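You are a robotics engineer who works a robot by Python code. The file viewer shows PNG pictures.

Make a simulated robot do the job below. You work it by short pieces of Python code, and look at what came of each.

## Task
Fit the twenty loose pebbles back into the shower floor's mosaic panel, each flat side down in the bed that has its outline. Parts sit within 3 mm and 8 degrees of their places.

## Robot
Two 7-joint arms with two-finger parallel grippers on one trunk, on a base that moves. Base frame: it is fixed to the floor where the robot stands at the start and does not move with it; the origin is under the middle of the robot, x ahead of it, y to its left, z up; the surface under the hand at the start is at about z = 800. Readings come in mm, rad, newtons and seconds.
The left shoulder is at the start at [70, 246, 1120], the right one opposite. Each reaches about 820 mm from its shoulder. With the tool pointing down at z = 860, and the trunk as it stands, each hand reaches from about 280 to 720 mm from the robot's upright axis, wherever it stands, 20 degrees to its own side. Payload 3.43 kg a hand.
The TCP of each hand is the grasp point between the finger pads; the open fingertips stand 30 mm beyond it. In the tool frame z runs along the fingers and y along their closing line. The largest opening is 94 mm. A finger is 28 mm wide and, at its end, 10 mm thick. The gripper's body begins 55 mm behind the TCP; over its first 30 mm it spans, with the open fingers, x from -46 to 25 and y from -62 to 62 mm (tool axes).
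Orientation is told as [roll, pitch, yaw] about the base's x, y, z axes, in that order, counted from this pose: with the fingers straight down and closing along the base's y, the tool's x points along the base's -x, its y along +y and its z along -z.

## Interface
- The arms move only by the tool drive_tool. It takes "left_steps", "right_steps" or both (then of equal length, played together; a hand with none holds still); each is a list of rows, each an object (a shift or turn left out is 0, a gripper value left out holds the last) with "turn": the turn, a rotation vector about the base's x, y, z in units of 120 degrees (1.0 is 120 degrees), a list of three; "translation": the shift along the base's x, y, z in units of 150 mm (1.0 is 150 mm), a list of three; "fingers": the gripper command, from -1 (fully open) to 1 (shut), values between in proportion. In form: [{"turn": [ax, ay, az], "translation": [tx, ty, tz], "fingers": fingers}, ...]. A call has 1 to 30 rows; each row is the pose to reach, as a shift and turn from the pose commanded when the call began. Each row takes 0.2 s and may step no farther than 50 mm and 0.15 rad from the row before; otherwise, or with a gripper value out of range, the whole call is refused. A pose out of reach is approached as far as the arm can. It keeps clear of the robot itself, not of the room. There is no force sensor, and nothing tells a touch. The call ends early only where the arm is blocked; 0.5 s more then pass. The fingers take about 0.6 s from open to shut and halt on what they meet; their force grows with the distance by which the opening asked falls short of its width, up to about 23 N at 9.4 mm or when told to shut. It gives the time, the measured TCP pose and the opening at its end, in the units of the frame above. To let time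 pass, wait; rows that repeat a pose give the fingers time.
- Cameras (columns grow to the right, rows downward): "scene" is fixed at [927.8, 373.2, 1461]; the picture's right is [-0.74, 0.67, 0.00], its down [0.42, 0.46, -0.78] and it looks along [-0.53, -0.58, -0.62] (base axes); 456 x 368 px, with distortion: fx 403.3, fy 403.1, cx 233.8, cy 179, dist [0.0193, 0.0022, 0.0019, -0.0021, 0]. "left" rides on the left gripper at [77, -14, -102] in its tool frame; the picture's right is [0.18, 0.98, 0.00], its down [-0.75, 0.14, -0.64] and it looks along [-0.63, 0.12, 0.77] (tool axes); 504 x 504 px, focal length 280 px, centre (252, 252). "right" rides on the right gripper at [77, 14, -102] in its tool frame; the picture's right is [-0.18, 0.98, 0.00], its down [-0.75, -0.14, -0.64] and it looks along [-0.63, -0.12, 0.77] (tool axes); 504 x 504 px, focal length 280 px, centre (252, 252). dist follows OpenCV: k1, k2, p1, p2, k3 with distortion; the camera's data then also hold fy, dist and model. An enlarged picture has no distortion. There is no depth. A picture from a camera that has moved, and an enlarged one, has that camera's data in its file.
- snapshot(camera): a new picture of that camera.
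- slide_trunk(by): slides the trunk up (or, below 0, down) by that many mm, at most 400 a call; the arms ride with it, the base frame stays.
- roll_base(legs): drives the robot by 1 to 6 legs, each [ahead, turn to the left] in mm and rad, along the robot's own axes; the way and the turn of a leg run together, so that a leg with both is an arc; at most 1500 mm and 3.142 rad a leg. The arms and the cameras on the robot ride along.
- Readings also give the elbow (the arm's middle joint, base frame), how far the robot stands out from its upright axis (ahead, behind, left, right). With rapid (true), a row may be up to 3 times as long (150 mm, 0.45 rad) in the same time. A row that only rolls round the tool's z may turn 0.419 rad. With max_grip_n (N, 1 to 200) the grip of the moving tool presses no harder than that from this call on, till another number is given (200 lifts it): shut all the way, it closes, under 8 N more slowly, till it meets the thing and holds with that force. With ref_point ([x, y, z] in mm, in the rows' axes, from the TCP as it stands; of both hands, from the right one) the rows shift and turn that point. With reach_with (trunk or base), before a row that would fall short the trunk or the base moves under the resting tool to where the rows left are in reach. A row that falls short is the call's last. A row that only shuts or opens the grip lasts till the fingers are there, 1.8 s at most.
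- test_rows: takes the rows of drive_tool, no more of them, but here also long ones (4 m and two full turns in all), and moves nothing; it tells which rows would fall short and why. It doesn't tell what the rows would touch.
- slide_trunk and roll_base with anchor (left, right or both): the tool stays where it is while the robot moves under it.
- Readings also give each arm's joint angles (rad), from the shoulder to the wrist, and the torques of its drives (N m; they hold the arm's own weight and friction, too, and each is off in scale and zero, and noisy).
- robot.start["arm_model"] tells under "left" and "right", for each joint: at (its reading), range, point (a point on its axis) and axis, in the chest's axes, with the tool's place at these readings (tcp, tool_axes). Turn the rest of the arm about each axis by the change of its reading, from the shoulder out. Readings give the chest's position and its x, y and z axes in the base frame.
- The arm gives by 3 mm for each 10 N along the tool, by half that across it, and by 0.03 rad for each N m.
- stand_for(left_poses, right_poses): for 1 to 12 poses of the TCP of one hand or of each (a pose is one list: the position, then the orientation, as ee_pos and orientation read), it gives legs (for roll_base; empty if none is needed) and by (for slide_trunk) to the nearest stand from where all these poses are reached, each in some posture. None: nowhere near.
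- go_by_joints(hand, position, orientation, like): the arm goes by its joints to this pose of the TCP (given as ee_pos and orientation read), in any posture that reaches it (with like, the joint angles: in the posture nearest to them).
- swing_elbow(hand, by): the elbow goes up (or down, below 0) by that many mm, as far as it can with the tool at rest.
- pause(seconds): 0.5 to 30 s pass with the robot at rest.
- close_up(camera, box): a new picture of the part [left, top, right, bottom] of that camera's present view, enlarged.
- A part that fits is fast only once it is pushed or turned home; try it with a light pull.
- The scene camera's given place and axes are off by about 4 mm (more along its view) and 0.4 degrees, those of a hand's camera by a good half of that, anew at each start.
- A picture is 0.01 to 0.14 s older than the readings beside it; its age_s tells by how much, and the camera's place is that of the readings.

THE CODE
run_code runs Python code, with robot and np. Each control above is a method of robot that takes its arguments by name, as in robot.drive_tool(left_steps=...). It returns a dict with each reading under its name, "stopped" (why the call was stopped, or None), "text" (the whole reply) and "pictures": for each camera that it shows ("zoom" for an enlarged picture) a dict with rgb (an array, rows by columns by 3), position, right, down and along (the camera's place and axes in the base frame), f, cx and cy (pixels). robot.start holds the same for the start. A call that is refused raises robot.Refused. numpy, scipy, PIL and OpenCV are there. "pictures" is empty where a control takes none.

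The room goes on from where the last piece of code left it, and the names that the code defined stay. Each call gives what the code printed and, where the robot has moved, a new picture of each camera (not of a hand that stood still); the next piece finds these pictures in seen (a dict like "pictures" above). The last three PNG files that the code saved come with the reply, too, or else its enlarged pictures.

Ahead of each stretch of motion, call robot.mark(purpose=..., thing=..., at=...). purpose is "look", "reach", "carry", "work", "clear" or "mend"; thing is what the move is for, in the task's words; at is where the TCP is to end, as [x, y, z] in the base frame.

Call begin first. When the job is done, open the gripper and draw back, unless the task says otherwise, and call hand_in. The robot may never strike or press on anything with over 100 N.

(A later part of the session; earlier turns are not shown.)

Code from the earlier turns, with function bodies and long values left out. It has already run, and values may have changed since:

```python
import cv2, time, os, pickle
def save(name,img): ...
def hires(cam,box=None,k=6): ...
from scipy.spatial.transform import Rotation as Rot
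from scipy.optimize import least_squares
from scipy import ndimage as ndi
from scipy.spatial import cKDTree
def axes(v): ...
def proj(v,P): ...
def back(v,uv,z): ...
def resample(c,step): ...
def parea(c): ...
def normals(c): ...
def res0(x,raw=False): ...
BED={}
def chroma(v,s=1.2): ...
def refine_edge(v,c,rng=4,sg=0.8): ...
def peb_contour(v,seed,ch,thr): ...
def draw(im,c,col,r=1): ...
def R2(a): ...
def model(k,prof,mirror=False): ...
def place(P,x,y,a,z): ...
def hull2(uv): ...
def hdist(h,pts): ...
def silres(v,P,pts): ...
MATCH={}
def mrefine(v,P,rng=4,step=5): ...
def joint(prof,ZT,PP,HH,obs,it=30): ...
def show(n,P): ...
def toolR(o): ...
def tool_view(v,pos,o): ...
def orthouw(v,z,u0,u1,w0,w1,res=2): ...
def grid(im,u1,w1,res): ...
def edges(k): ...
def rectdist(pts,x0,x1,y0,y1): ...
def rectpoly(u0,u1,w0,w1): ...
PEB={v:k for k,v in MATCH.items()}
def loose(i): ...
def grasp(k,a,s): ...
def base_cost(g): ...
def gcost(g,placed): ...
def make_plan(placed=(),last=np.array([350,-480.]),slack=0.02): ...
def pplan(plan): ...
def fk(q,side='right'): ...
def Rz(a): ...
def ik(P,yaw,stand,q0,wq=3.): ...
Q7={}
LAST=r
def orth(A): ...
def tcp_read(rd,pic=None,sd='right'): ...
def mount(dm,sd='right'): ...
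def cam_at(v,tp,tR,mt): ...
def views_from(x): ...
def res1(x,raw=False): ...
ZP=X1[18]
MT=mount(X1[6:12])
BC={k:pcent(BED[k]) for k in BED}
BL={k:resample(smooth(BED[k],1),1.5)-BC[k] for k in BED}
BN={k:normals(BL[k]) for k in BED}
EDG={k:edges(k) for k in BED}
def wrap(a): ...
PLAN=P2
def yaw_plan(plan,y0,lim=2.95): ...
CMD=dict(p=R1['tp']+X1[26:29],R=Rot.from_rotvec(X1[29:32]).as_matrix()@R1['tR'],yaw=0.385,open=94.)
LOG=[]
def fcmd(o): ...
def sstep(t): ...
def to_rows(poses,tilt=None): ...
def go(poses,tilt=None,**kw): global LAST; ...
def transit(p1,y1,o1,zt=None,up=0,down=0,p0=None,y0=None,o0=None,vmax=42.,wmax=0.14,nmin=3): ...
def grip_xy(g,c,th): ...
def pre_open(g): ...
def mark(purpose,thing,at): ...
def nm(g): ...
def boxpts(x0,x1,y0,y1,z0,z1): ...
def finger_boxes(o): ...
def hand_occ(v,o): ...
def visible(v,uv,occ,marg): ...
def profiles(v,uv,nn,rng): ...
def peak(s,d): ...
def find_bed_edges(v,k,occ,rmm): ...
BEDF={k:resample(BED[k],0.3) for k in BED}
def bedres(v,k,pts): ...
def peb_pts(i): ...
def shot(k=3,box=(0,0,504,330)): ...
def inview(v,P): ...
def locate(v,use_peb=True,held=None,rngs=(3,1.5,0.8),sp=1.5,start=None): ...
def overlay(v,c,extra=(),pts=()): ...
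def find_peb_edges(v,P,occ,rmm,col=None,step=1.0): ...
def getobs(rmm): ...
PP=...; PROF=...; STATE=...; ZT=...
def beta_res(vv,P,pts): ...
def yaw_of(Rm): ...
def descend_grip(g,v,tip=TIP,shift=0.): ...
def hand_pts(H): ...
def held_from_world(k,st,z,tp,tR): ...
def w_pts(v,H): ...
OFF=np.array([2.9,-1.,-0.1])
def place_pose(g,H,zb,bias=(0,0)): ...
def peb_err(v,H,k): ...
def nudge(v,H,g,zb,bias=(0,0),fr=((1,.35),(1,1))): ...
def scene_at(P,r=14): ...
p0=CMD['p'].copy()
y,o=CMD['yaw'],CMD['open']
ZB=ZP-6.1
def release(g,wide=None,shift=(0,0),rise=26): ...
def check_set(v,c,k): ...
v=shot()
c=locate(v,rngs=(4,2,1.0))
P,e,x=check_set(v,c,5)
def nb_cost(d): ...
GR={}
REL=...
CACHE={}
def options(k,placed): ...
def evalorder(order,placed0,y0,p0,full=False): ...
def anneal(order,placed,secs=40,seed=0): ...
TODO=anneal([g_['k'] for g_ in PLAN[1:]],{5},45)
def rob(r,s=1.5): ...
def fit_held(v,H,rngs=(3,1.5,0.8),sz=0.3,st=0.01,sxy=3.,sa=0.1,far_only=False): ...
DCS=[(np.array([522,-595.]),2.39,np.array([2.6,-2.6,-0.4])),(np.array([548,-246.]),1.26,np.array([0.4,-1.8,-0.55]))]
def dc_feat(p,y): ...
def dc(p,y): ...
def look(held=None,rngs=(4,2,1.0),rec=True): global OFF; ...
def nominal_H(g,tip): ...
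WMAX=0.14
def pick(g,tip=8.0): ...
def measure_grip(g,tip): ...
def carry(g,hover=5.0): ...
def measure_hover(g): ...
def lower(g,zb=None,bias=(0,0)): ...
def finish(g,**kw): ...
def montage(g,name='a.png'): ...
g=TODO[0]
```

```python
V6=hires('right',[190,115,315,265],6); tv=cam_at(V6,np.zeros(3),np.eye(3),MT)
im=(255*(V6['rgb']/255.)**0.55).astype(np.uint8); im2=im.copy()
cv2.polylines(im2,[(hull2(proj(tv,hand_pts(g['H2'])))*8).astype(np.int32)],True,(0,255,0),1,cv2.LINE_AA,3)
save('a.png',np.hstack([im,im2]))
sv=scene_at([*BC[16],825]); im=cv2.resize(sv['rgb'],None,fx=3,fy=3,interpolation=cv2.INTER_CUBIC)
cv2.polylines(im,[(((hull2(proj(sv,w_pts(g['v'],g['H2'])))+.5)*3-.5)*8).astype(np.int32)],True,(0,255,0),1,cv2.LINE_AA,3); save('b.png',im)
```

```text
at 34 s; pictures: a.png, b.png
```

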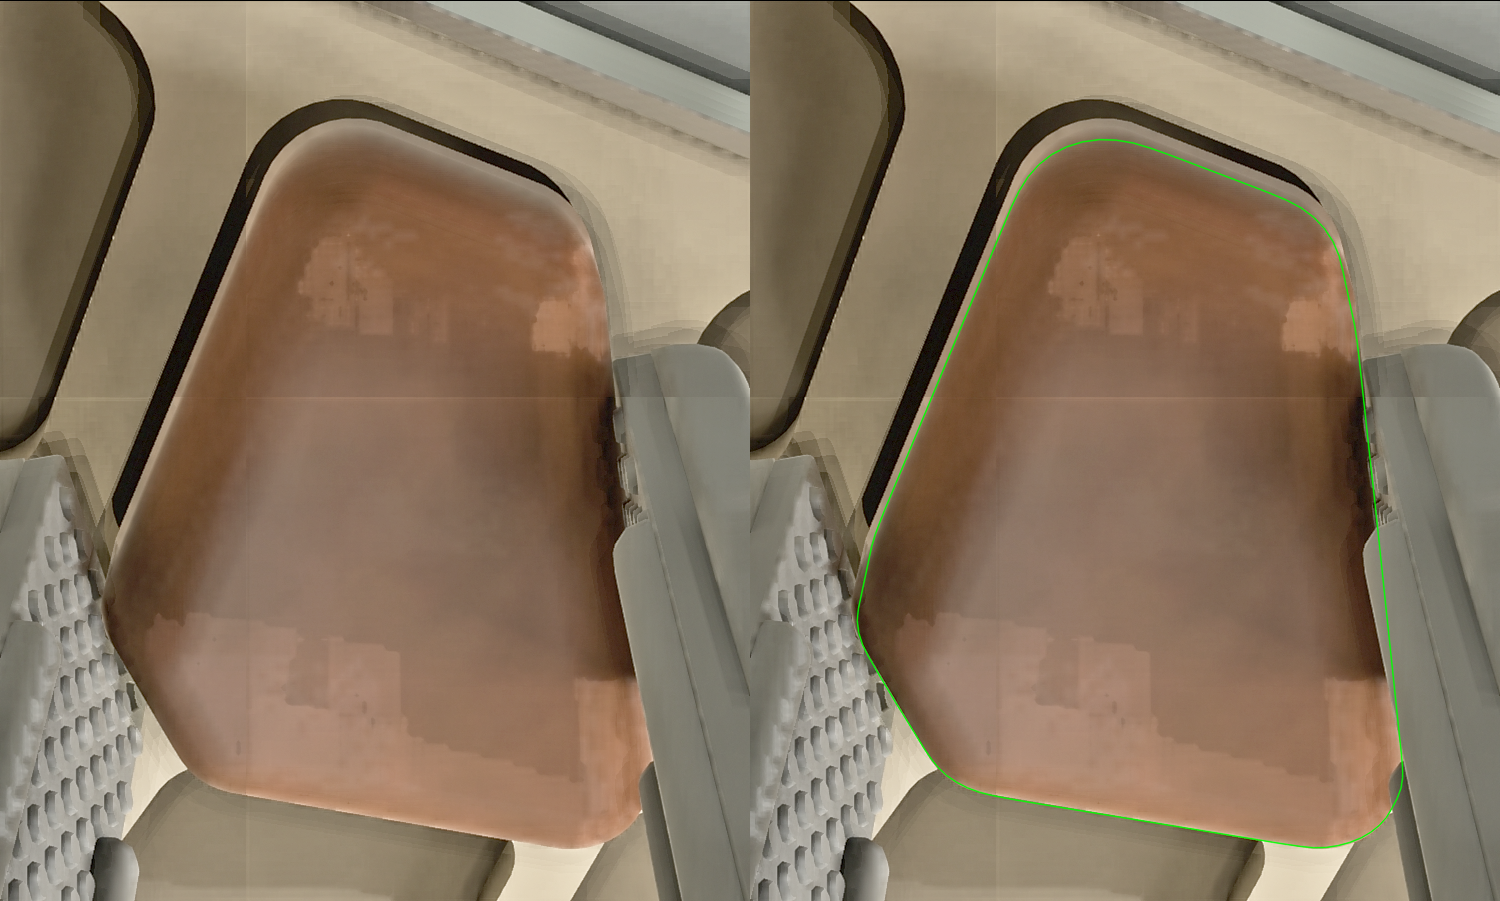

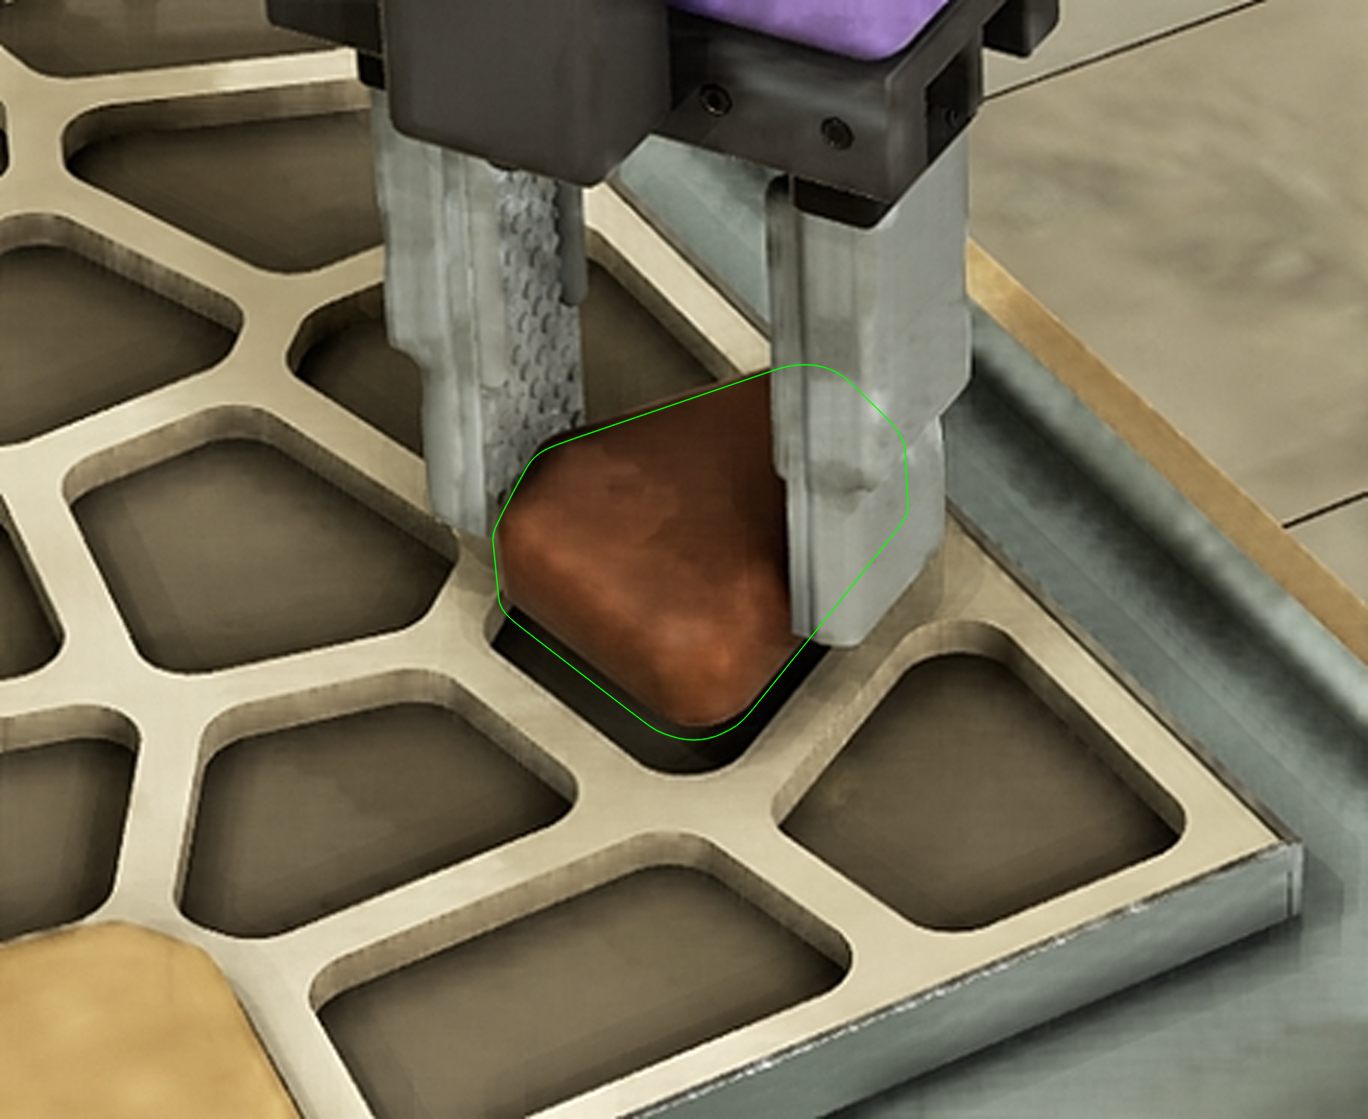

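```python
def solid_boxes(o):
    B=[(-46,25,-62,62,-135,-55),(50,102,-18,48,-140,-82),(-18,18,-o/2-21,o/2+21,-56,-42)]
    for s in(1,-1):
        for x0,x1,a,b,z0,z1 in((-14.3,14.3,o/2+0.3,o/2+10,5,30.2),(-14.3,14.3,o/2-3,o/2+16.5,-45,9)):
            B.append((x0,x1,min(s*a,s*b),max(s*a,s*b),z0,z1))
    return np.array(B,float)
def blocked(Pt,Ct,B):
    d=Ct-Pt; d=np.where(np.abs(d)<1e-9,1e-9,d); lo=B[:,0::2][None]; hi=B[:,1::2][None]
    t1=(lo-Pt[:,None])/d[:,None]; t2=(hi-Pt[:,None])/d[:,None]
    tn=np.minimum(t1,t2).max(2); tf=np.maximum(t1,t2).min(2)
    return ((tn<tf)&(tf>0)&(tn<1)).any(1)
def contour3(c,P,step):
    uv=proj(c,P); i=cv2.convexHull(uv.astype(np.float32),returnPoints=False)[:,0]
    if parea(uv[i])<0: i=i[::-1]
    Q=np.vstack([P[i],P[i[:1]]]); U=np.vstack([uv[i],uv[i[:1]]]); d=np.r_[0,np.cumsum(np.linalg.norm(np.diff(U,axis=0),axis=1))]
    k=c['f']/np.dot(P.mean(0)-c['position'],c['along']); t=np.arange(0,d[-1],step*k)
    Q=np.stack([np.interp(t,d,Q[:,j]) for j in range(3)],1); U=proj(c,Q)
    return Q,U,normals(U),k
def edge_table(c,P,tp,tR,o,rng,skip,step=0.7,zmin=None):
    Q,U,Nn,k=contour3(c,P,step); B=solid_boxes(o); Ct=(c['position']-tp)@tR; A=axes(c); N3=Nn@A[:2]
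    ok=np.ones(len(Q),bool)
    for a in(-1.2,0,1.2): ok&=~blocked((Q+N3*a-tp)@tR,Ct,B)
    if zmin is not None: ok&=Q[:,2]>zmin
    dist=np.linalg.norm(P.mean(0)[:2]-c['position'][:2]); occ=[]
    for i in STATE:
        if i!=skip and STATE[i][0]!='held' and np.linalg.norm(np.array(STATE[i][1:3])-P.mean(0)[:2])<110:
            Pi=peb_pts(i)
            if np.linalg.norm(Pi.mean(0)[:2]-c['position'][:2])<dist and Pi[:,2].max()>P[:,2].min(): occ.append(hull2(proj(c,Pi)))
    ok&=visible(c,U,occ,3); Q,U,Nn=Q[ok],U[ok],Nn[ok]
    if len(Q)<5: return None
    if 'b0' not in c: c['b0']=cv2.GaussianBlur(c['rgb'].astype(np.float32),(0,0),0.55)
    s=np.arange(-rng*k,rng*k+.01,0.5); T=np.stack([-Nn[:,1],Nn[:,0]],1); pr=0
    for a in(-2,-1,0,1,2):
        X=(U[:,None]+T[:,None]*a+Nn[:,None]*s[None,:,None]).astype(np.float32); pr=pr+cv2.remap(c['b0'],X[...,0],X[...,1],cv2.INTER_LINEAR,borderMode=cv2.BORDER_REPLICATE)/5
    gl=np.gradient(np.log(pr+14),axis=1); gl=gl-ndi.median_filter(gl,(1,17,1),mode='nearest')
    D=np.sqrt(gl.mean(2)**2+(5*(gl[...,0]-gl[...,1]))**2+(3*(gl[...,1]-gl[...,2]))**2); D=ndi.gaussian_filter1d(D,0.8,axis=1)
    X=U[:,None]+Nn[:,None]*s[None,:,None]; G=back(c,X,ZP)[...,:2]
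    rim=(RIMT.query(G.reshape(-1,2),distance_upper_bound=2)[0].reshape(G.shape[:2])<0.4)
    return dict(c=c,Q=Q,U=U,N=Nn,k=k,s=s,D=D,rim=rim,lin=np.linalg.norm(np.gradient(pr,axis=1),axis=2))
RIMT=cKDTree(np.vstack([BEDF[k] for k in BED]))
def fit_peb(cams,k,Rw,tw,tp,tR,o,sig=(2,2,0.6,0.01,0.01,0.05),rng=3.,zmin=None,verbose=True):
    """world pose of pebble k from sharp edges in several cameras; sig in tool axes"""
    M=model(k,PROF); cen=tw+Rw@[0,0,8.]; P=M@Rw.T+tw; sig=np.array(sig,float)
    if zmin is not None: P=np.vstack([P,np.c_[BL[k]-BN[k]*PROF[0],np.full(len(BL[k]),6.6)]@Rw.T+tw])
    def mv(Q,x): return (Q-cen)@Rot.from_rotvec(tR@x[3:6]).as_matrix().T+cen+tR@x[:3]
    TB=[t for t in (edge_table(c,P,tp,tR,o,rng+1,PEB[k],zmin=zmin) for c in cams) if t]
    for t in TB:
        t['J']=np.stack([np.sum((proj(t['c'],mv(t['Q'],np.eye(6)[j]*e))-t['U'])*t['N'],1)/e for j,e in enumerate([.1]*3+[.002]*3)],1)
        sc=t['D']/(t['D']+0.05); sc=sc*(0.5+0.5*t['D']/(t['D'].max(1,keepdims=True)+1e-9)); sc[t['rim']]=np.minimum(sc[t['rim']],0.35)
        t['S']=ndi.gaussian_filter1d(sc,0.12*t['k']*2,axis=1)
    def score(X):
        out=-0.7*np.sum((X/sig)**2,1)
        for t in TB:
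            j=np.clip(np.rint((X@t['J'].T-t['s'][0])*2).astype(int),0,len(t['s'])-1); out=out+t['S'][np.arange(len(j[0]))[None],j].sum(1)
        return out
    rg=np.random.default_rng(0); X=rg.normal(size=(12000,6))*np.minimum(sig,[rng/2]*3+[.03]*3); X[0]=0
    for sp in(0.4,0.25,0.15,0.08):
        sc=score(X); top=X[np.argsort(-sc)[:40]]
        X=np.vstack([top,np.repeat(top,100,0)+rg.normal(size=(4000,6))*np.minimum(sig,[sp]*3+[sp/25]*3)])
    x=X[score(X).argmax()]
    for it in range(2):
        E=[]
        for t in TB:
            off=t['J']@x; wdw=np.exp(-0.5*((t['s'][None]-off[:,None])/max(1.2,0.25*t['k']))**2)
            p,ok,st=peak(t['s'],t['D']*wdw); p,ok2,_=peak(t['s'],t['lin']*np.exp(-0.5*((t['s'][None]-p[:,None])/1.2)**2))
            j=np.clip(np.rint((p-t['s'][0])*2).astype(int),0,len(t['s'])-1); ok&=ok2&(st>0.025)&~t['rim'][np.arange(len(j)),j]
            t['e']=(t['U']+t['N']*p[:,None])[ok]; t['frac']=ok.mean()
        TT=[t for t in TB if len(t['e'])>4]
        so=least_squares(lambda x:np.concatenate([rob(silres(t['c'],mv(P,x),t['e']),0.2)/0.4 for t in TT]+[x/sig]),x,x_scale=[1]*3+[.03]*3); x=so.x
    info=[(t['c']['cam'],len(t['e']),round(float(t['frac']),2),round(float(np.median(np.abs(silres(t['c'],mv(P,x),t['e'])))),2)) for t in TT]
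    if verbose: print(' fit: moved',np.round(x[:3],2),np.round(x[3:],3),info)
    return dict(R=Rot.from_rotvec(tR@x[3:6]).as_matrix()@Rw,t=mv(tw[None],x)[0],x=x,info=info,e={t['c']['cam']:t['e'] for t in TT},P=mv(P,x))
def tile(c,F,half=42,size=520,gam=0.65):
    cen=F['P'].mean(0); uv=proj(c,cen); k=size/(2*half*c['f']/np.dot(cen-c['position'],c['along']))
    M=np.array([[k,0,size/2-k*uv[0]],[0,k,size/2-k*uv[1]]]); im=cv2.warpAffine(c['rgb'],M,(size,size),flags=cv2.INTER_CUBIC)
    im=np.ascontiguousarray((255*(im/255.)**gam).astype(np.uint8)); h=resample(hull2(proj(c,F['P']))*k+M[:,2],5)
    for p in h: cv2.circle(im,tuple((p*8).round().astype(int).tolist()),6,(0,255,0),-1,cv2.LINE_AA,3)
    return im
v=g['v']; tp,tR=v['loc']; c=cam_at(v,tp,tR,MT); Rw,tw=tR@g['H']['R'],tp+tR@g['H']['t']
t0=time.time()
F1=fit_peb([c],16,Rw,tw,tp,tR,v['o'],sig=(2,1,1.5,.01,.03,.03)); F2=fit_peb([sv],16,Rw,tw,tp,tR,v['o'],sig=(2,1,1.5,.01,.03,.03))
F=fit_peb([c,sv],16,Rw,tw,tp,tR,v['o'],sig=(2,1,1.5,.01,.03,.03)); print(time.time()-t0, F['t'][:2]-BC[16],F['t'][2]-ZP,F['R'][:2,2])
save('a.png',np.hstack([tile(c,F,size=800),tile(sv,F,size=800)]))
```

```text
fit: moved [0. 0. 0.] [0. 0. 0.] []
 fit: moved [ 1.14  0.07 -0.73] [ 0.004 -0.008  0.003] [('scene', 152, 0.98, 0.05)]
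 fit: moved [ 1.14  0.07 -0.73] [ 0.004 -0.008  0.003] [('scene', 152, 0.98, 0.05)]
0.4394962787628174 [-1.7475  0.6361] 5.750581118443165 [-0.0052 -0.0011]
at 34 s; pictures: a.png
```

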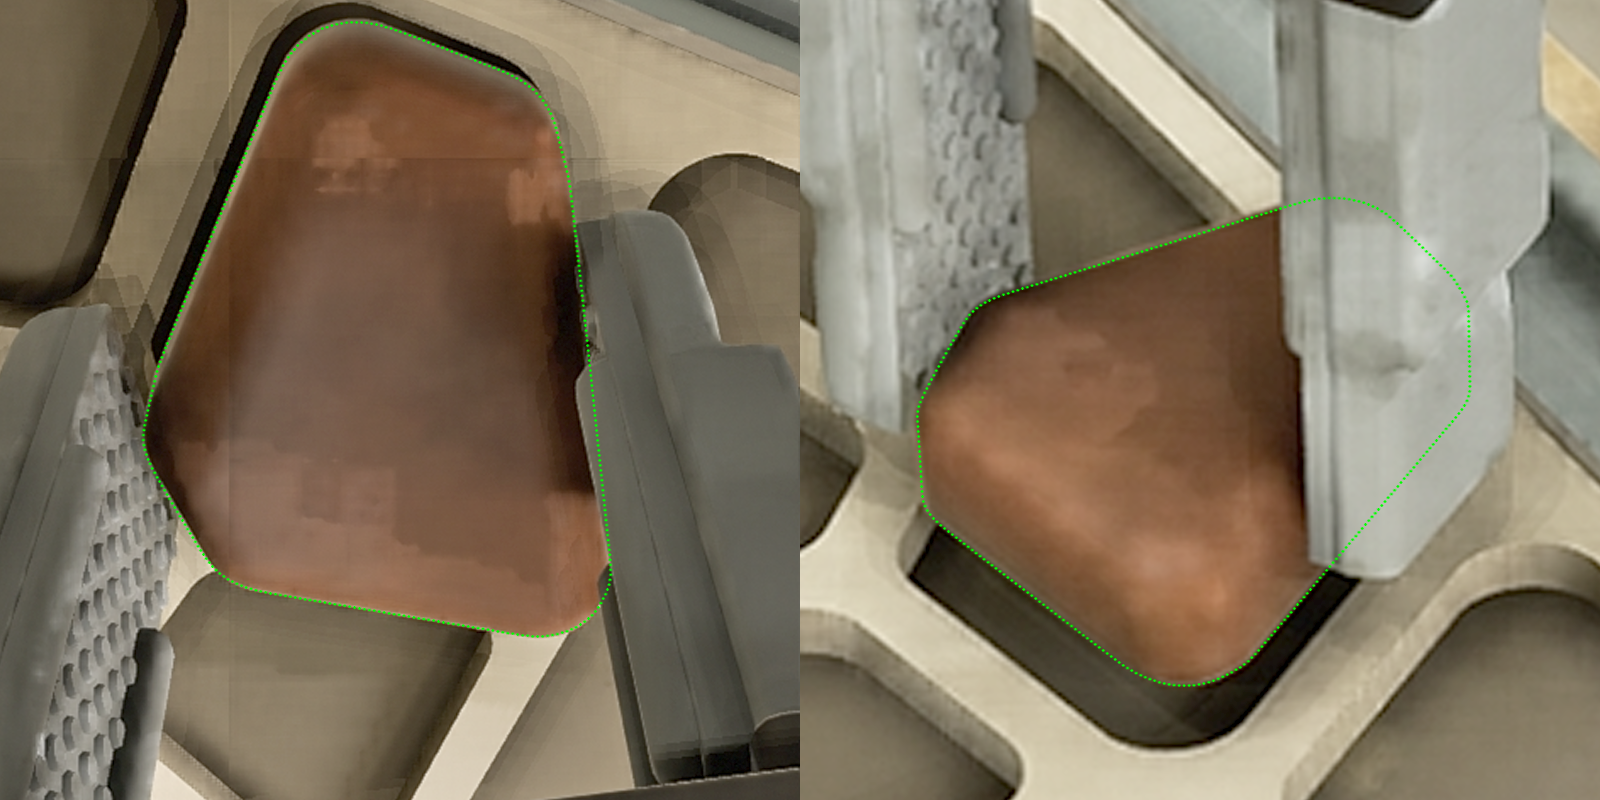

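```python
_blocked=blocked
def blocked(Pt,Ct,B):
    inside=((Ct>B[:,0::2])&(Ct<B[:,1::2])).all(1); return _blocked(Pt,Ct,B[~inside])
def held_fit(g,v,c,Hh,sig,rng,tag,zmin=None):
    tp,tR=v['loc']; Rw,tw=tR@Hh['R'],tp+tR@Hh['t']; sv=scene_at(tw+[0,0,8])
    F=fit_peb([c,sv],g['k'],Rw,tw,tp,tR,v['o'],sig=sig,rng=rng,zmin=zmin); g[tag]=np.vstack([tile(c,F,size=460),tile(sv,F,size=460)])
    Hn=dict(k=g['k'],R=tR.T@F['R'],t=tR.T@(F['t']-tp),x=F['x'],n=sum(a[1] for a in F['info']),frac=max([a[2] for a in F['info']]+[0]),res=max([a[3] for a in F['info']]+[0]))
    return Hn
def fail(g,msg): montage(g); raise RuntimeError(msg)
def measure_grip(g,tip):
    i=PEB[g['k']]; st=STATE[i]; g['st']=st if st[0]=='loose' else g['st']; st=g['st']; STATE[i]=('held',); Hn=nominal_H(g,tip)
    v,c=look(Hn); H0=held_from_world(g['k'],st[1:],ZT,*v['loc']); H0['t'][1]=Hn['t'][1]
    Hh=held_fit(g,v,c,H0,(1.5,0.7,0.25,.004,.006,.03),3,'im1'); print(' off nominal',np.round(Hh['t']-Hn['t'],2),'tip %.2f W %.1f read'%(Hh['t'][2]-30,g['W']),v['o']); g['H']=Hh
    if Hh['frac']<0.5 or abs(v['o']-g['W'])>2.5 or not 6<Hh['t'][2]-30<10.3: fail(g,'check the grip')
def measure_hover(g):
    Hh=g['H']; v,c=look(Hh); H2=held_fit(g,v,c,Hh,(0.8,0.4,0.4,.006,.02,.015),2,'im2'); t,a=peb_err(v,H2,g['k']); g['H2']=H2; g['v']=v
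    if H2['frac']<0.6 or H2['res']>0.2 or np.abs(H2['x'][:3]).max()>1.0 or abs(H2['x'][4])>0.04 or v['npts']<120 or np.linalg.norm(t[:2]-BC[g['k']])>4: fail(g,'check the hover')
def lower(g,zb=None,bias=(0,0)):
    zb=ZB-0.3 if zb is None else zb; Hh=g['H2']
    go(nudge(g['v'],Hh,g,zb,np.array(bias,float),fr=((.85,.12),(1,.35),(1,.7),(1,1))))
    v,c=look(Hh,rec=False); H3=held_fit(g,v,c,Hh,(0.8,0.4,0.5,.01,.02,.015),2,'im3',zmin=ZP+1.2); t,a=peb_err(v,H3,g['k']); g['v3']=v; g['H3']=H3
    if t[2]>max(zb,ZB)+1.2 or np.abs(H3['x'][:3]).max()>1.2 or abs(H3['x'][4])>0.04: fail(g,'check the seat')
def finish(g,**kw):
    release(g,**kw); k=g['k']; v,c=look(); tp,tR=v['loc']; sv=scene_at([*BC[k],820])
    F=fit_peb([c,sv],k,np.eye(3),np.r_[BC[k],ZB],tp,tR,v['o'],sig=(1,1,.6,.015,.015,.03),rng=2.5,zmin=ZP+1.2); g['im4']=np.vstack([tile(c,F,size=460),tile(sv,F,size=460)])
    a=np.arctan2(F['R'][1,0],F['R'][0,0]); d=F['t']-[*BC[k],ZB]; g['res']=(d,a); print(' SET bed',k,'off',np.round(d,2),'deg %.1f'%np.degrees(a),'tilt',np.round(F['R'][:2,2],3))
    STATE[PEB[k]]=('set',*(BC[k]+np.clip(d[:2],-1,1)),float(np.clip(a,-.04,.04)))
    if np.linalg.norm(d[:2])>1.8 or abs(d[2])>0.9 or np.abs(F['R'][:2,2]).max()>0.035: fail(g,'check the pebble')
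def montage(g,name='a.png'): save(name,np.hstack([g[k] for k in('im1','im2','im3','im4') if k in g]))
g.pop('im1'); g['H']=dict(k=16,R=tR.T@F['R'],t=tR.T@(F['t']-tp)); DCS.pop()
measure_hover(g); lower(g); finish(g); montage(g)
```

```text
loc [ 421.96 -277.86  860.32] -cmd [-0.75 -0.89 -0.48] -read [-0.85  0.87 -0.26] rot-cmd [ 0.0033 -0.0036  0.0034] peb (62, 0.58, 0.58) bed (750, 0.03, 0.05)
 fit: moved [ 0.12 -0.05  0.04] [ 0.002 -0.006  0.002] [('right', 177, 0.95, 0.06), ('scene', 147, 0.97, 0.06)]
 pebble vs bed: xy [-1.79  0.56] deg -0.1 bottom over rim 5.71 tilt [-0.011 -0.002]
 pebble vs bed: xy [-1.79  0.56] deg -0.1 bottom over rim 5.71 tilt [-0.011 -0.002]
t 35.2 rows 4 stopped None read-cmd [-0.2 -0.9  1. ] ori [-0.001, -0.005, 0.377] w 46.8 q [ 2.64  1.84 -0.14  2.34 -1.78 -1.55  1.27] elbow [ 285. -566. 1148.] chest z 1232.1
 loc [ 424.19 -278.52  849.51] -cmd [-0.31 -1.    0.81] -read [0.18 0.16 0.96] rot-cmd [ 0.0027 -0.0043  0.0026] peb (50, 0.58, 0.58) bed (644, 0.04, 0.05)
 fit: moved [-0.21  0.19  0.09] [-0.001  0.003  0.001] [('right', 83, 1.0, 0.04), ('scene', 22, 0.34, 0.06)]
 pebble vs bed: xy [0.57 0.13] deg -0.08 bottom over rim -5.2 tilt [-0.009 -0.001]
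t 36.9 rows 4 stopped None read-cmd [ 0.2  0.  -1.8] ori [0.0, -0.004, 0.376] w 55.0 q [ 2.54  1.76 -0.02  2.39 -1.71 -1.53  1.3 ] elbow [ 295. -567. 1171.] chest z 1234.6
 loc [ 424.43 -277.96  872.93] -cmd [-0.07 -0.44 -1.77] -read [ 0.42  0.72 -0.57] rot-cmd [ 0.0012 -0.0028  0.0017] peb (105, 0.07, 0.12) bed (970, 0.03, 0.05)
 fit: moved [-0.49 -0.06  0.12] [-0.004  0.005  0.001] [('right', 159, 0.97, 0.03), ('scene', 72, 0.96, 0.06)]
 SET bed 16 off [ 0.43  0.14 -0.12] deg -0.1 tilt [ 0.006 -0.002]
at 37 s; pictures: scene, right, a.png
```

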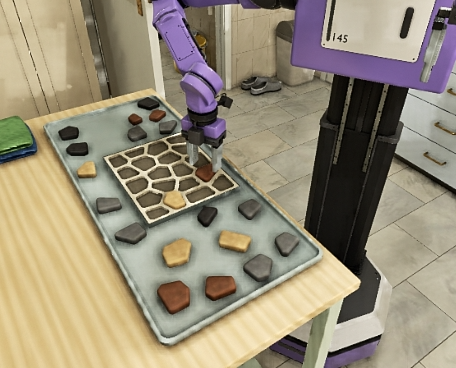

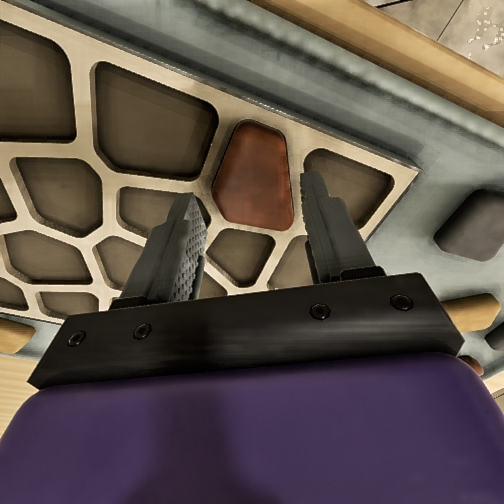

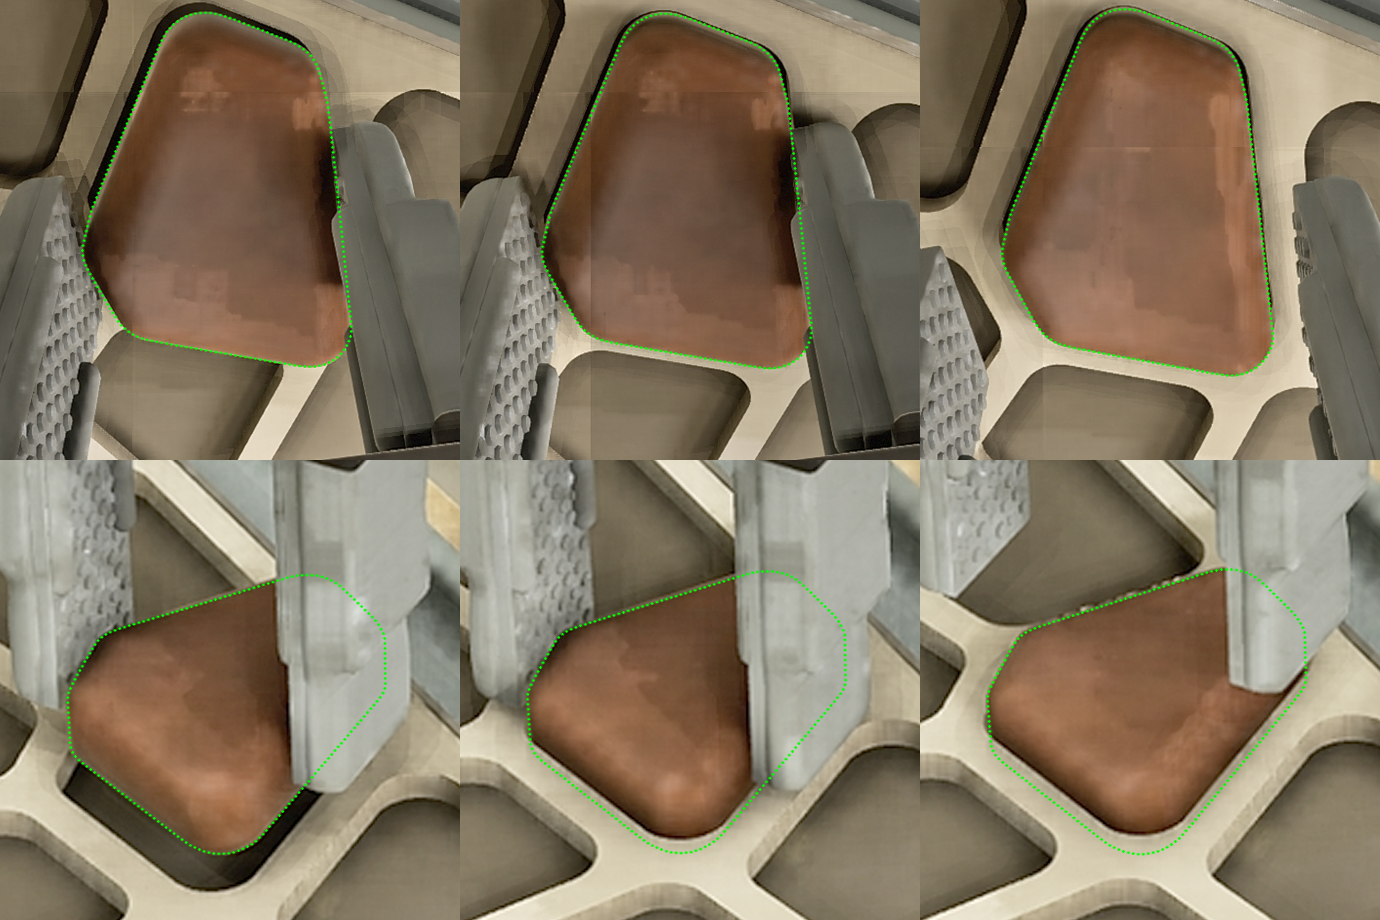

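```python
def cycle(g,**kw):
    print('== bed',g['k'],'pebble',PEB[g['k']]); pick(g,**kw); carry(g); lower(g); finish(g); montage(g)
g=TODO[1]; cycle(g)
```

```text
== bed 7 pebble 16
right hand would fall short: row 3, 4, 5, 6, 7, 8, 9, 10, 11 (row 3: joint 1, 2 at its end (1 is at the shoulder); short by 6.0 mm and 0.0 rad; another posture of the arm reaches the last pose; with reach_with the robot looks for a place from which the rows are in reach)
Traceback (most recent call last):
  File "code45", line 4, in <module>
    g=TODO[1]; cycle(g)
               ~~~~~^^^
  File "code45", line 3, in cycle
    print('== bed',g['k'],'pebble',PEB[g['k']]); pick(g,**kw); carry(g); lower(g); finish(g); montage(g)
                                                 ~~~~^^^^^^^^
  File "code41", line 43, in pick
    if 'every row is in reach' not in tr: print(tr); raise RuntimeError('reach')
                                                     ^^^^^^^^^^^^^^^^^^^^^^^^^^^
RuntimeError: reach
at 37 s; pictures: scene
```

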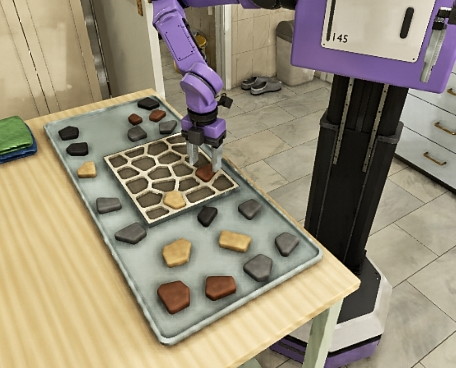

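```python
SH=np.array([196.,-303])
def bulged(ps,b):
    if b==0: return ps
    p0=CMD['p'][:2]; p1=ps[-1][0][:2]; d=p1-p0; L_=np.linalg.norm(d); n=np.array([-d[1],d[0]])/L_
    if n@((p0+p1)/2-SH)<0: n=-n
    return [(p+np.r_[n*b*np.sin(np.pi*np.clip((p[:2]-p0)@d/L_**2,0,1)),0],y,o) for p,y,o in ps]
i=PEB[g['k']]; st=STATE[i]; xy=grip_xy(g,st[1:3],st[3])
for b in(0,20,40,60,90):
    ps=bulged(transit(np.r_[xy,860],g['yp'],60,zt=884,down=1,vmax=36),b); print(b,robot.test_rows(right_steps=to_rows(ps)[0])['text'][:200])
print(LAST['text'])
```

```text
0 right hand would fall short: row 4, 5, 6, 7, 8, 9, 10, 11, 12 (row 4: joint 1, 2 at its end (1 is at the shoulder); short by 31.0 mm and 0.017 rad; another posture of the arm reaches the last pose; wi
20 right hand would fall short: row 4, 5, 6, 7, 8, 9, 10, 11, 12 (row 4: joint 1, 2 at its end (1 is at the shoulder); short by 36.0 mm and 0.017 rad; another posture of the arm reaches the last pose; wi
40 right hand would fall short: row 3, 4, 5, 6, 7, 8, 9, 10, 11, 12 (row 3: joint 1, 2 at its end (1 is at the shoulder); short by 7.0 mm and 0.0 rad; another posture of the arm reaches the last pose; wi
60 right hand would fall short: row 3, 4, 5, 6, 7, 8, 9, 10, 11, 12 (row 3: joint 1, 2 at its end (1 is at the shoulder); short by 13.0 mm and 0.0 rad; another posture of the arm reaches the last pose; w
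90 right hand would fall short: row 3, 4, 5, 6, 7, 8, 9, 10, 11, 12 (row 3: joint 1, 2 at its end (1 is at the shoulder); short by 23.0 mm and 0.017 rad; another posture of the arm reaches the last pose;
t: 36.9
left_ee_pos: [329.6, 198.9, 1232.3]
left_orientation: [0.0, 0.0, 0.384]
left_gripper_width: 93.9
left_joint angles: [2.545, 0.862, 1.103, 2.066, 1.613, 1.93, -2.705]
left_joint torques: [11.13, -2.25, 5.17, -6.89, -0.02, 0.12, 0.02]
left_elbow: [52.3, 393.1, 1399.3]
right_ee_pos: [424.7, -277.5, 872.9]
right_orientation: [0.0, -0.004, 0.376]
right_gripper_width: 55.0
right_joint angles: [2.545, 1.761, -0.016, 2.393, -1.707, -1.531, 1.304]
right_joint torques: [4.44, -7.73, 5.52, 3.52, 0.08, 0.01, 0.03]
right_elbow: [295.3, -567.2, 1171.2]
right joints allow a turn about the tool's z of: [1.745, -4.189]
trunk travel left (down, up): [-815.0, 25.0]
robot x, y, heading: [37.8, -99.0, 0.384]
stands out: [438.0, 272.0, 522.0, 605.0]
chest position: [38.7, -100.5, 1234.6]
chest axes: [[0.9276, 0.3735, -0.0001], [-0.3735, 0.9276, 0.0001], [0.0001, 0.0, 1.0]]
at 37 s; pictures: scene
```

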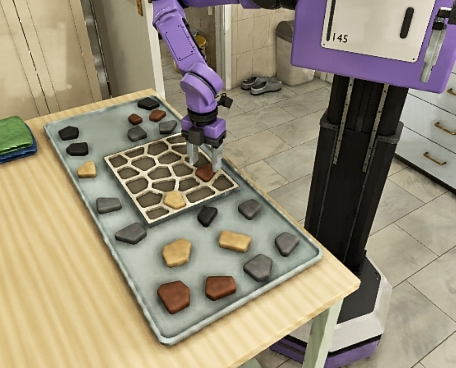

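```python
def jac(q):
    p,Rm,_=fk(q); J=np.zeros((6,7))
    for j in range(7):
        d=np.zeros(7); d[j]=1e-5; p2,R2_,_=fk(q+d); J[:3,j]=(p2-p)/1e-5; J[3:,j]=300*Rot.from_matrix(R2_@Rm.T).as_rotvec()/1e-5
    return J
def selfmotion(q,sg,n=60):
    q=np.array(q,float); p0,R0_,_=fk(q); prev=None; out=[]
    for it in range(n):
        J=jac(q); nv=np.linalg.svd(J)[2][-1]
        if prev is None: nv*=sg*np.sign(fk(q+1e-3*nv)[2][3][2]-fk(q)[2][3][2])
        elif nv@prev<0: nv=-nv
        prev=nv; q=q+0.05*nv
        for _ in range(2):
            p,Rm,_2=fk(q); q=q-np.linalg.pinv(jac(q))@np.r_[p-p0,300*Rot.from_matrix(Rm@R0_.T).as_rotvec()]
        out.append((q.copy(),fk(q)[2][3]))
    return out
qn=np.array(LAST['right_joint angles'])
for sg in(1,-1):
    for q_,e_ in selfmotion(qn,sg,48)[3::4]: print(sg,np.round(q_,2),np.round(e_+[0,0,1234.6]))
```

```text
1 [ 2.6   1.64 -0.1   2.39 -1.71 -1.42  1.32] [  83. -535. 1200.]
1 [ 2.73  1.6  -0.23  2.39 -1.71 -1.38  1.33] [  90. -535. 1209.]
1 [ 2.87  1.59 -0.38  2.39 -1.71 -1.37  1.33] [  92. -535. 1211.]
1 [ 3.01  1.59 -0.52  2.39 -1.71 -1.36  1.33] [  93. -535. 1213.]
1 [ 3.15  1.58 -0.66  2.39 -1.71 -1.36  1.33] [  93. -535. 1213.]
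1 [ 3.29  1.58 -0.8   2.39 -1.71 -1.36  1.33] [  94. -535. 1214.]
1 [ 3.43  1.58 -0.94  2.39 -1.71 -1.35  1.33] [  94. -535. 1214.]
1 [ 3.57  1.58 -1.08  2.39 -1.71 -1.35  1.33] [  94. -535. 1214.]
1 [ 3.71  1.58 -1.23  2.39 -1.71 -1.35  1.33] [  95. -535. 1215.]
1 [ 3.85  1.58 -1.37  2.39 -1.71 -1.35  1.33] [  95. -535. 1215.]
1 [ 3.99  1.58 -1.51  2.39 -1.71 -1.35  1.33] [  95. -535. 1215.]
1 [ 4.14  1.58 -1.65  2.39 -1.71 -1.35  1.33] [  95. -535. 1215.]
-1 [ 2.55  1.9   0.02  2.39 -1.71 -1.67  1.28] [  42. -520. 1140.]
-1 [ 2.56  2.05  0.04  2.39 -1.71 -1.8   1.26] [  22. -504. 1109.]
-1 [ 2.57  2.19  0.06  2.39 -1.72 -1.93  1.24] [   4. -482. 1078.]
-1 [ 2.59  2.34  0.08  2.39 -1.73 -2.06  1.22] [ -10. -456. 1050.]
-1 [ 2.61  2.49  0.11  2.39 -1.75 -2.19  1.19] [ -21. -425. 1024.]
-1 [ 2.63  2.64  0.13  2.39 -1.77 -2.31  1.15] [ -28. -390. 1002.]
-1 [ 2.65  2.79  0.15  2.39 -1.81 -2.43  1.1 ] [ -32. -351.  983.]
-1 [ 2.68  2.94  0.18  2.39 -1.86 -2.52  1.04] [ -31. -310.  969.]
-1 [ 2.7   3.08  0.21  2.39 -1.93 -2.58  0.95] [ -26. -270.  961.]
-1 [ 2.74  3.21  0.24  2.39 -2.03 -2.61  0.84] [ -18. -233.  958.]
-1 [ 2.77  3.32  0.27  2.39 -2.14 -2.61  0.73] [  -9. -202.  958.]
-1 [ 2.8   3.42  0.31  2.39 -2.25 -2.58  0.61] [   2. -174.  961.]
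at 37 s; pictures: none, as the robot has not moved
```

```python
def stand_now(): 
    c=LAST['chest position']; A=np.array(LAST['chest axes']); return [c[0],c[1],np.arctan2(A[0,1],A[0,0]),c[2]]
def wfk(q):
    s=stand_now(); p,Rm,pts=fk(q); return Rz(s[2])@p+[s[0],s[1],s[3]],Rz(s[2])@Rm,pts@Rz(s[2]).T+[s[0],s[1],s[3]]
D=dc(xy,g['yp']); print(xy,D)
for z in(880,900):
  for like in([1.3,0.55,1.4,1.51,-1.39,-1.55,1.43],[1.6,0.55,1.0,1.51,-1.39,-1.3,1.2]):
    q1_,e,el=ik(np.r_[xy,z],g['yp'],stand_now(),np.array(like)); print(z,np.round(q1_,2),round(e,2),np.round(el))
    for s in np.linspace(0,1,9):
        p,Rm,pts=wfk(qn+(q1_-qn)*s); print('   ',np.round(p),'tilt',round(np.degrees(np.arccos(-Rm[2,2])),1),'elbow',np.round(pts[3]))
```

```text
[537.4422  20.9774] [-0.9539  0.1313 -1.0523]
880 [ 1.31  0.45  1.44  1.5  -1.33 -1.57  1.39] 0.0 [ 333. -345.  -73.]
    [ 425. -278.  874.] tilt 0.2 elbow [ 296. -569. 1172.]
    [ 473. -329.  879.] tilt 10.1 elbow [ 322. -564. 1213.]
    [ 522. -352.  893.] tilt 17.9 elbow [ 354. -546. 1244.]
    [ 568. -342.  908.] tilt 22.9 elbow [ 390. -518. 1262.]
    [ 603. -300.  915.] tilt 24.8 elbow [ 424. -480. 1265.]
    [ 621. -234.  913.] tilt 23.4 elbow [ 453. -437. 1255.]
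    [ 615. -152.  902.] tilt 18.6 elbow [ 473. -390. 1232.]
    [586. -64. 889.] tilt 10.7 elbow [ 482. -342. 1199.]
code48:11: RuntimeWarning: invalid value encountered in arccos
  p,Rm,pts=wfk(qn+(q1_-qn)*s); print('   ',np.round(p),'tilt',round(np.degrees(np.arccos(-Rm[2,2])),1),'elbow',np.round(pts[3]))
    [537.  21. 880.] tilt nan elbow [ 477. -296. 1161.]
880 [ 1.56  0.38  1.11  1.5  -1.18 -1.3   1.32] 0.0 [ 349. -329.  -15.]
    [ 425. -278.  874.] tilt 0.2 elbow [ 296. -569. 1172.]
    [ 467. -324.  876.] tilt 8.3 elbow [ 323. -563. 1214.]
    [ 512. -347.  887.] tilt 14.7 elbow [ 356. -545. 1248.]
    [ 556. -340.  900.] tilt 18.9 elbow [ 390. -516. 1272.]
    [ 592. -305.  908.] tilt 20.5 elbow [ 424. -477. 1283.]
    [ 613. -244.  909.] tilt 19.5 elbow [ 453. -430. 1282.]
    [ 613. -164.  901.] tilt 15.6 elbow [ 474. -380. 1270.]
    [588. -73. 889.] tilt 9.1 elbow [ 485. -327. 1248.]
    [537.  21. 880.] tilt nan elbow [ 485. -275. 1219.]
900 [ 1.35  0.46  1.45  1.53 -1.29 -1.6   1.42] 0.0 [ 334. -349.  -63.]
    [ 425. -278.  874.] tilt 0.2 elbow [ 296. -569. 1172.]
    [ 473. -328.  880.] tilt 9.9 elbow [ 321. -564. 1213.]
    [ 522. -349.  896.] tilt 17.6 elbow [ 353. -547. 1243.]
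    [ 567. -338.  913.] tilt 22.5 elbow [ 388. -519. 1262.]
    [ 601. -297.  922.] tilt 24.4 elbow [ 422. -482. 1267.]
    [ 618. -231.  923.] tilt 23.0 elbow [ 451. -439. 1259.]
    [ 613. -151.  915.] tilt 18.3 elbow [ 472. -393. 1238.]
    [585. -64. 906.] tilt 10.6 elbow [ 482. -345. 1208.]
    [537.  21. 900.] tilt nan elbow [ 479. -300. 1171.]
900 [ 1.6   0.39  1.12  1.53 -1.14 -1.33  1.33] 0.0 [ 348. -333.   -3.]
    [ 425. -278.  874.] tilt 0.2 elbow [ 296. -569. 1172.]
    [ 467. -322.  878.] tilt 8.1 elbow [ 323. -563. 1214.]
    [ 512. -343.  890.] tilt 14.3 elbow [ 355. -546. 1248.]
    [ 555. -336.  905.] tilt 18.4 elbow [ 389. -517. 1273.]
    [ 590. -301.  916.] tilt 20.0 elbow [ 422. -479. 1285.]
    [ 611. -240.  919.] tilt 19.0 elbow [ 450. -433. 1286.]
    [ 611. -161.  915.] tilt 15.3 elbow [ 472. -383. 1276.]
    [587. -72. 906.] tilt 8.9 elbow [ 484. -331. 1257.]
    [537.  21. 900.] tilt nan elbow [ 485. -279. 1231.]
at 37 s; pictures: none, as the robot has not moved
```

```python
RC=np.mean([np.array(r_['right_ee_pos'])-c_['p'] for c_,r_ in LOG[1:] if abs(r_['right_ee_pos'][2]-c_['p'][2])<2.5],0); print(RC)
def go_joints(p,y,like):
    global LAST
    r=robot.go_by_joints(hand='right',position=[float(a) for a in np.array(p)+RC],orientation=[0,0,float(wrap(y))],like=[float(a) for a in like]); LAST=r
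    CMD.update(p=np.array(p,float),yaw=y,R=toolR([0,0,y])); print(r['t'],r['stopped'],np.round(np.array(r['right_ee_pos'])-p,1),r['right_orientation'],r['right_joint angles'],r['right_elbow'],r['chest position'])
    return r
mark('reach',nm(g),np.r_[xy,ZT+38])
q1_,e,el=ik(np.r_[xy,885],g['yp'],stand_now(),np.array([1.3,0.55,1.4,1.51,-1.39,-1.55,1.43]))
r=go_joints(np.r_[xy,885]-D,g['yp'],q1_)
v,c=look(); save('a.png',overlay(v,c))
```

```text
[-0.0073 -0.8803  0.2383]
39.7 None [-0.9 -1.   0. ] [-0.003, 0.004, 0.54] [1.412, 0.44, 1.326, 1.501, -1.265, -1.492, 1.375] [482.9, -294.9, 1185.0] [38.7, -100.4, 1235.1]
 loc [537.29  20.05 885.3 ] -cmd [-1.11 -0.79 -0.75] -read [-0.15 -0.92  0.1 ] rot-cmd [-0.0043  0.0028  0.0016] peb (731, 0.04, 0.08) bed None
at 40 s; pictures: scene, right, a.png
```

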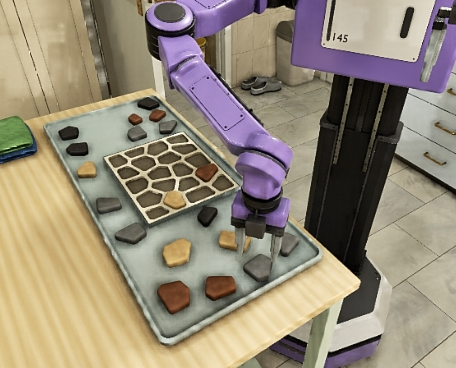

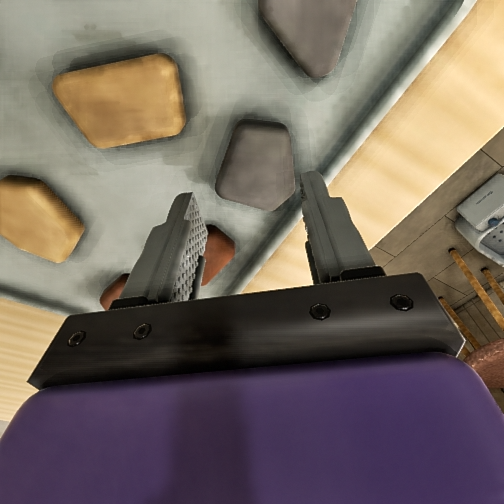

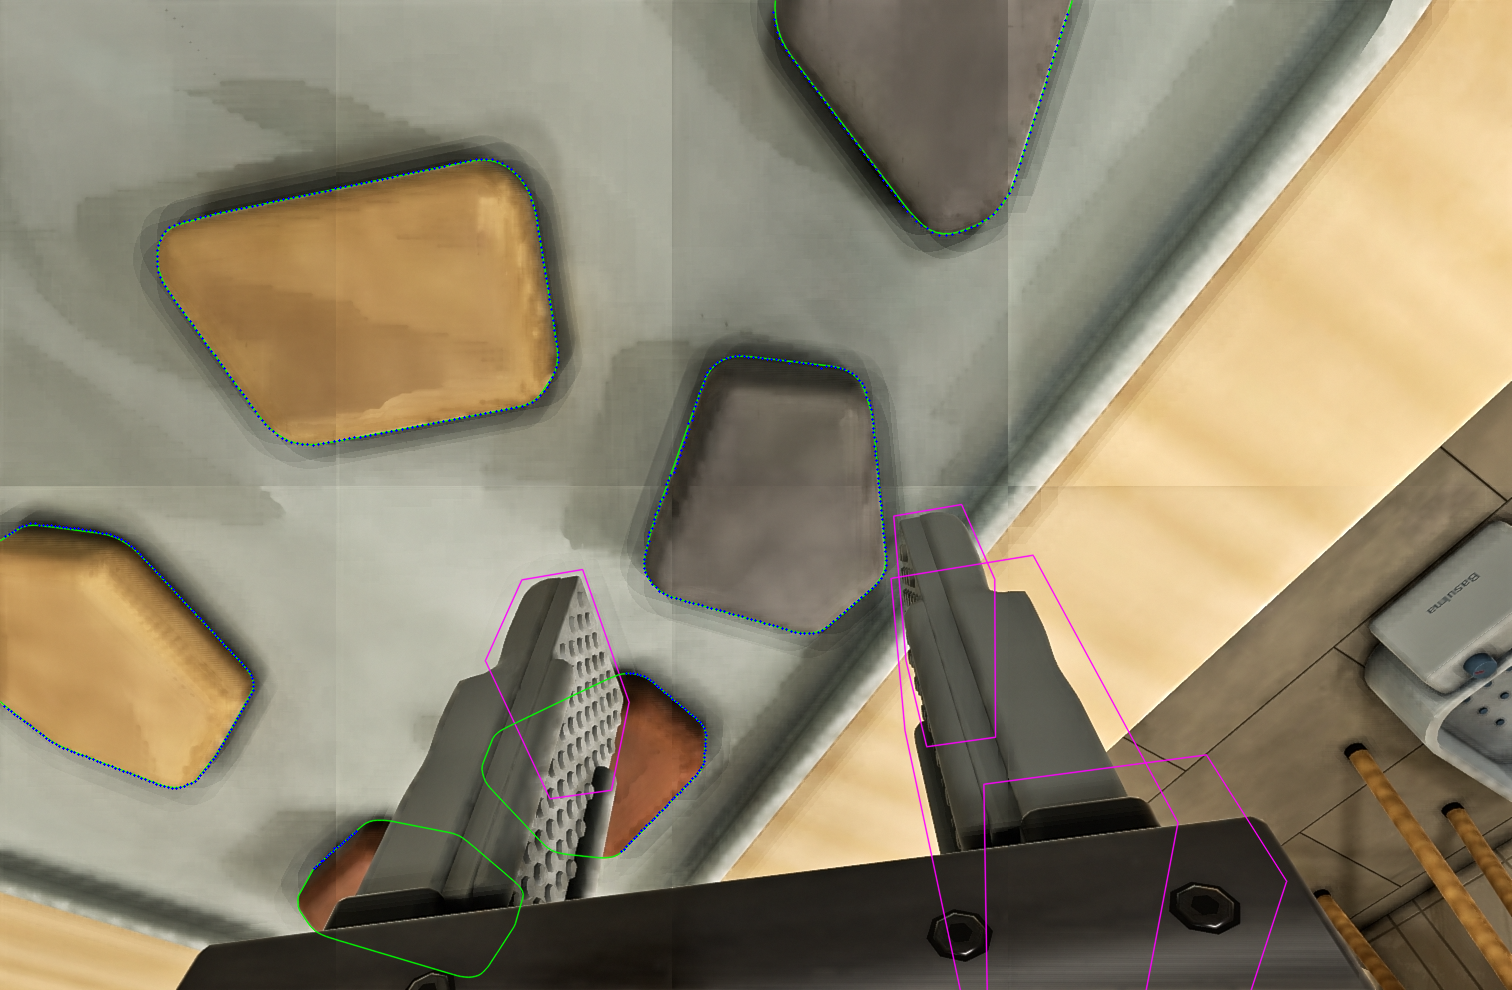

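```python
def down_grip(g,v,tip=8.0,o=None):
    st=STATE[PEB[g['k']]]; xy=grip_xy(g,st[1:3],st[3]); o=pre_open(g) if o is None else o
    tp,tR=v['loc']; d=np.r_[xy,0]-(tp+tR@[0,0,30]); p0=CMD['p'].copy(); d[2]=ZT+tip+30-0.5*(dc(xy,g['yp'])[2]+tp[2]-p0[2])-p0[2]
    y=CMD['yaw']+wrap(g['yp']-yaw_of(tR)); print(' fix',np.round(d,2))
    if np.linalg.norm(d[:2])>4: raise RuntimeError('large correction')
    fr=(.4,.82,1) if abs(d[2])<28 else (.15,.4,.68,.9,1)
    go([(p0+d*[1,1,f],y,o) for f in fr]+[(p0+d,y,max(0,g['W']-12))]); measure_grip(g,tip)
down_grip(g,v,8.2); carry(g); lower(g); finish(g); montage(g)
```

```text
fix [  0.24   1.05 -44.6 ]
t 41.5 rows 6 stopped None read-cmd [-0.  -2.4  0.2] ori [-0.001, -0.001, 0.539] w 53.1 q [ 1.33  0.4   1.31  1.42 -1.35 -1.41  1.32] elbow [ 473. -285. 1162.] chest z 1234.3
 loc [537.79  21.13 841.3 ] -cmd [-0.84 -0.77 -0.16] -read [ 0.21 -0.35  0.45] rot-cmd [ 0.0005 -0.0011  0.0017] peb (379, 0.03, 0.05) bed None
 fit: moved [ 0.03 -0.2  -0.02] [-0.    -0.001  0.002] [('right', 203, 1.0, 0.05), ('scene', 132, 0.99, 0.06)]
 off nominal [ 0.45 -0.2   0.65] tip 8.85 W 53.7 read 53.1
t 47.3 rows 27 stopped None read-cmd [ 1.1 -2.6 -0.4] ori [-0.001, 0.0, -3.002] w 53.1 q [ 1.34  1.62  1.22  2.09 -1.52 -1.26 -2.  ] elbow [ 312. -568. 1221.] chest z 1233.1
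 loc [ 511.25 -353.31  860.6 ] -cmd [ 2.75 -1.49 -0.52] -read [ 0.9  -0.4   0.35] rot-cmd [ 0.002  -0.0006  0.0007] peb None bed (1059, 0.05, 0.06)
 fit: moved [ 0.02 -0.12  0.08] [-0.003 -0.007 -0.004] [('right', 187, 0.93, 0.03), ('scene', 128, 0.91, 0.06)]
 pebble vs bed: xy [ 0.87 -0.21] deg 0.24 bottom over rim 5.02 tilt [0.005 0.002]
 pebble vs bed: xy [ 0.87 -0.21] deg 0.24 bottom over rim 5.02 tilt [0.005 0.002]
t 48.5 rows 4 stopped None read-cmd [-0.4 -2.1  0.3] ori [-0.001, 0.0, -3.004] w 53.1 q [ 1.33  1.6   1.2   2.08 -1.55 -1.22 -2.  ] elbow [ 317. -567. 1219.] chest z 1233.1
 loc [ 509.92 -353.16  849.75] -cmd [ 2.26 -1.56  0.04] -read [-0.13 -0.22  0.41] rot-cmd [ 0.0013 -0.0004  0.0038] peb None bed (950, 0.06, 0.07)
 fit: moved [0.02 0.03 0.11] [ 0.007 -0.002  0.003] [('right', 84, 0.97, 0.03), ('scene', 58, 0.87, 0.09)]
 pebble vs bed: xy [-0.48 -0.05] deg -0.02 bottom over rim -5.95 tilt [ 0.008 -0.004]
t 50.3 rows 4 stopped None read-cmd [-1.3 -0.3 -0.9] ori [0.0, 0.002, -3.002] w 60.6 q [ 1.35  1.64  1.24  2.12 -1.51 -1.29 -2.  ] elbow [ 308. -570. 1225.] chest z 1237.1
 loc [ 509.24 -353.09  874.93] -cmd [ 1.58 -1.49 -0.78] -read [-0.81 -0.15  0.16] rot-cmd [ 0.001  -0.0021  0.0051] peb (29, -0.09, 0.14) bed (1223, 0.05, 0.06)
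 fit: moved [-0.41  0.03 -0.18] [ 0.001 -0.005 -0.   ] [('right', 122, 0.83, 0.04), ('scene', 74, 0.88, 0.03)]
 SET bed 7 off [-0.44 -0.08  0.18] deg 0.0 tilt [ 0.005 -0.001]
at 50 s; pictures: scene, right, a.png
```

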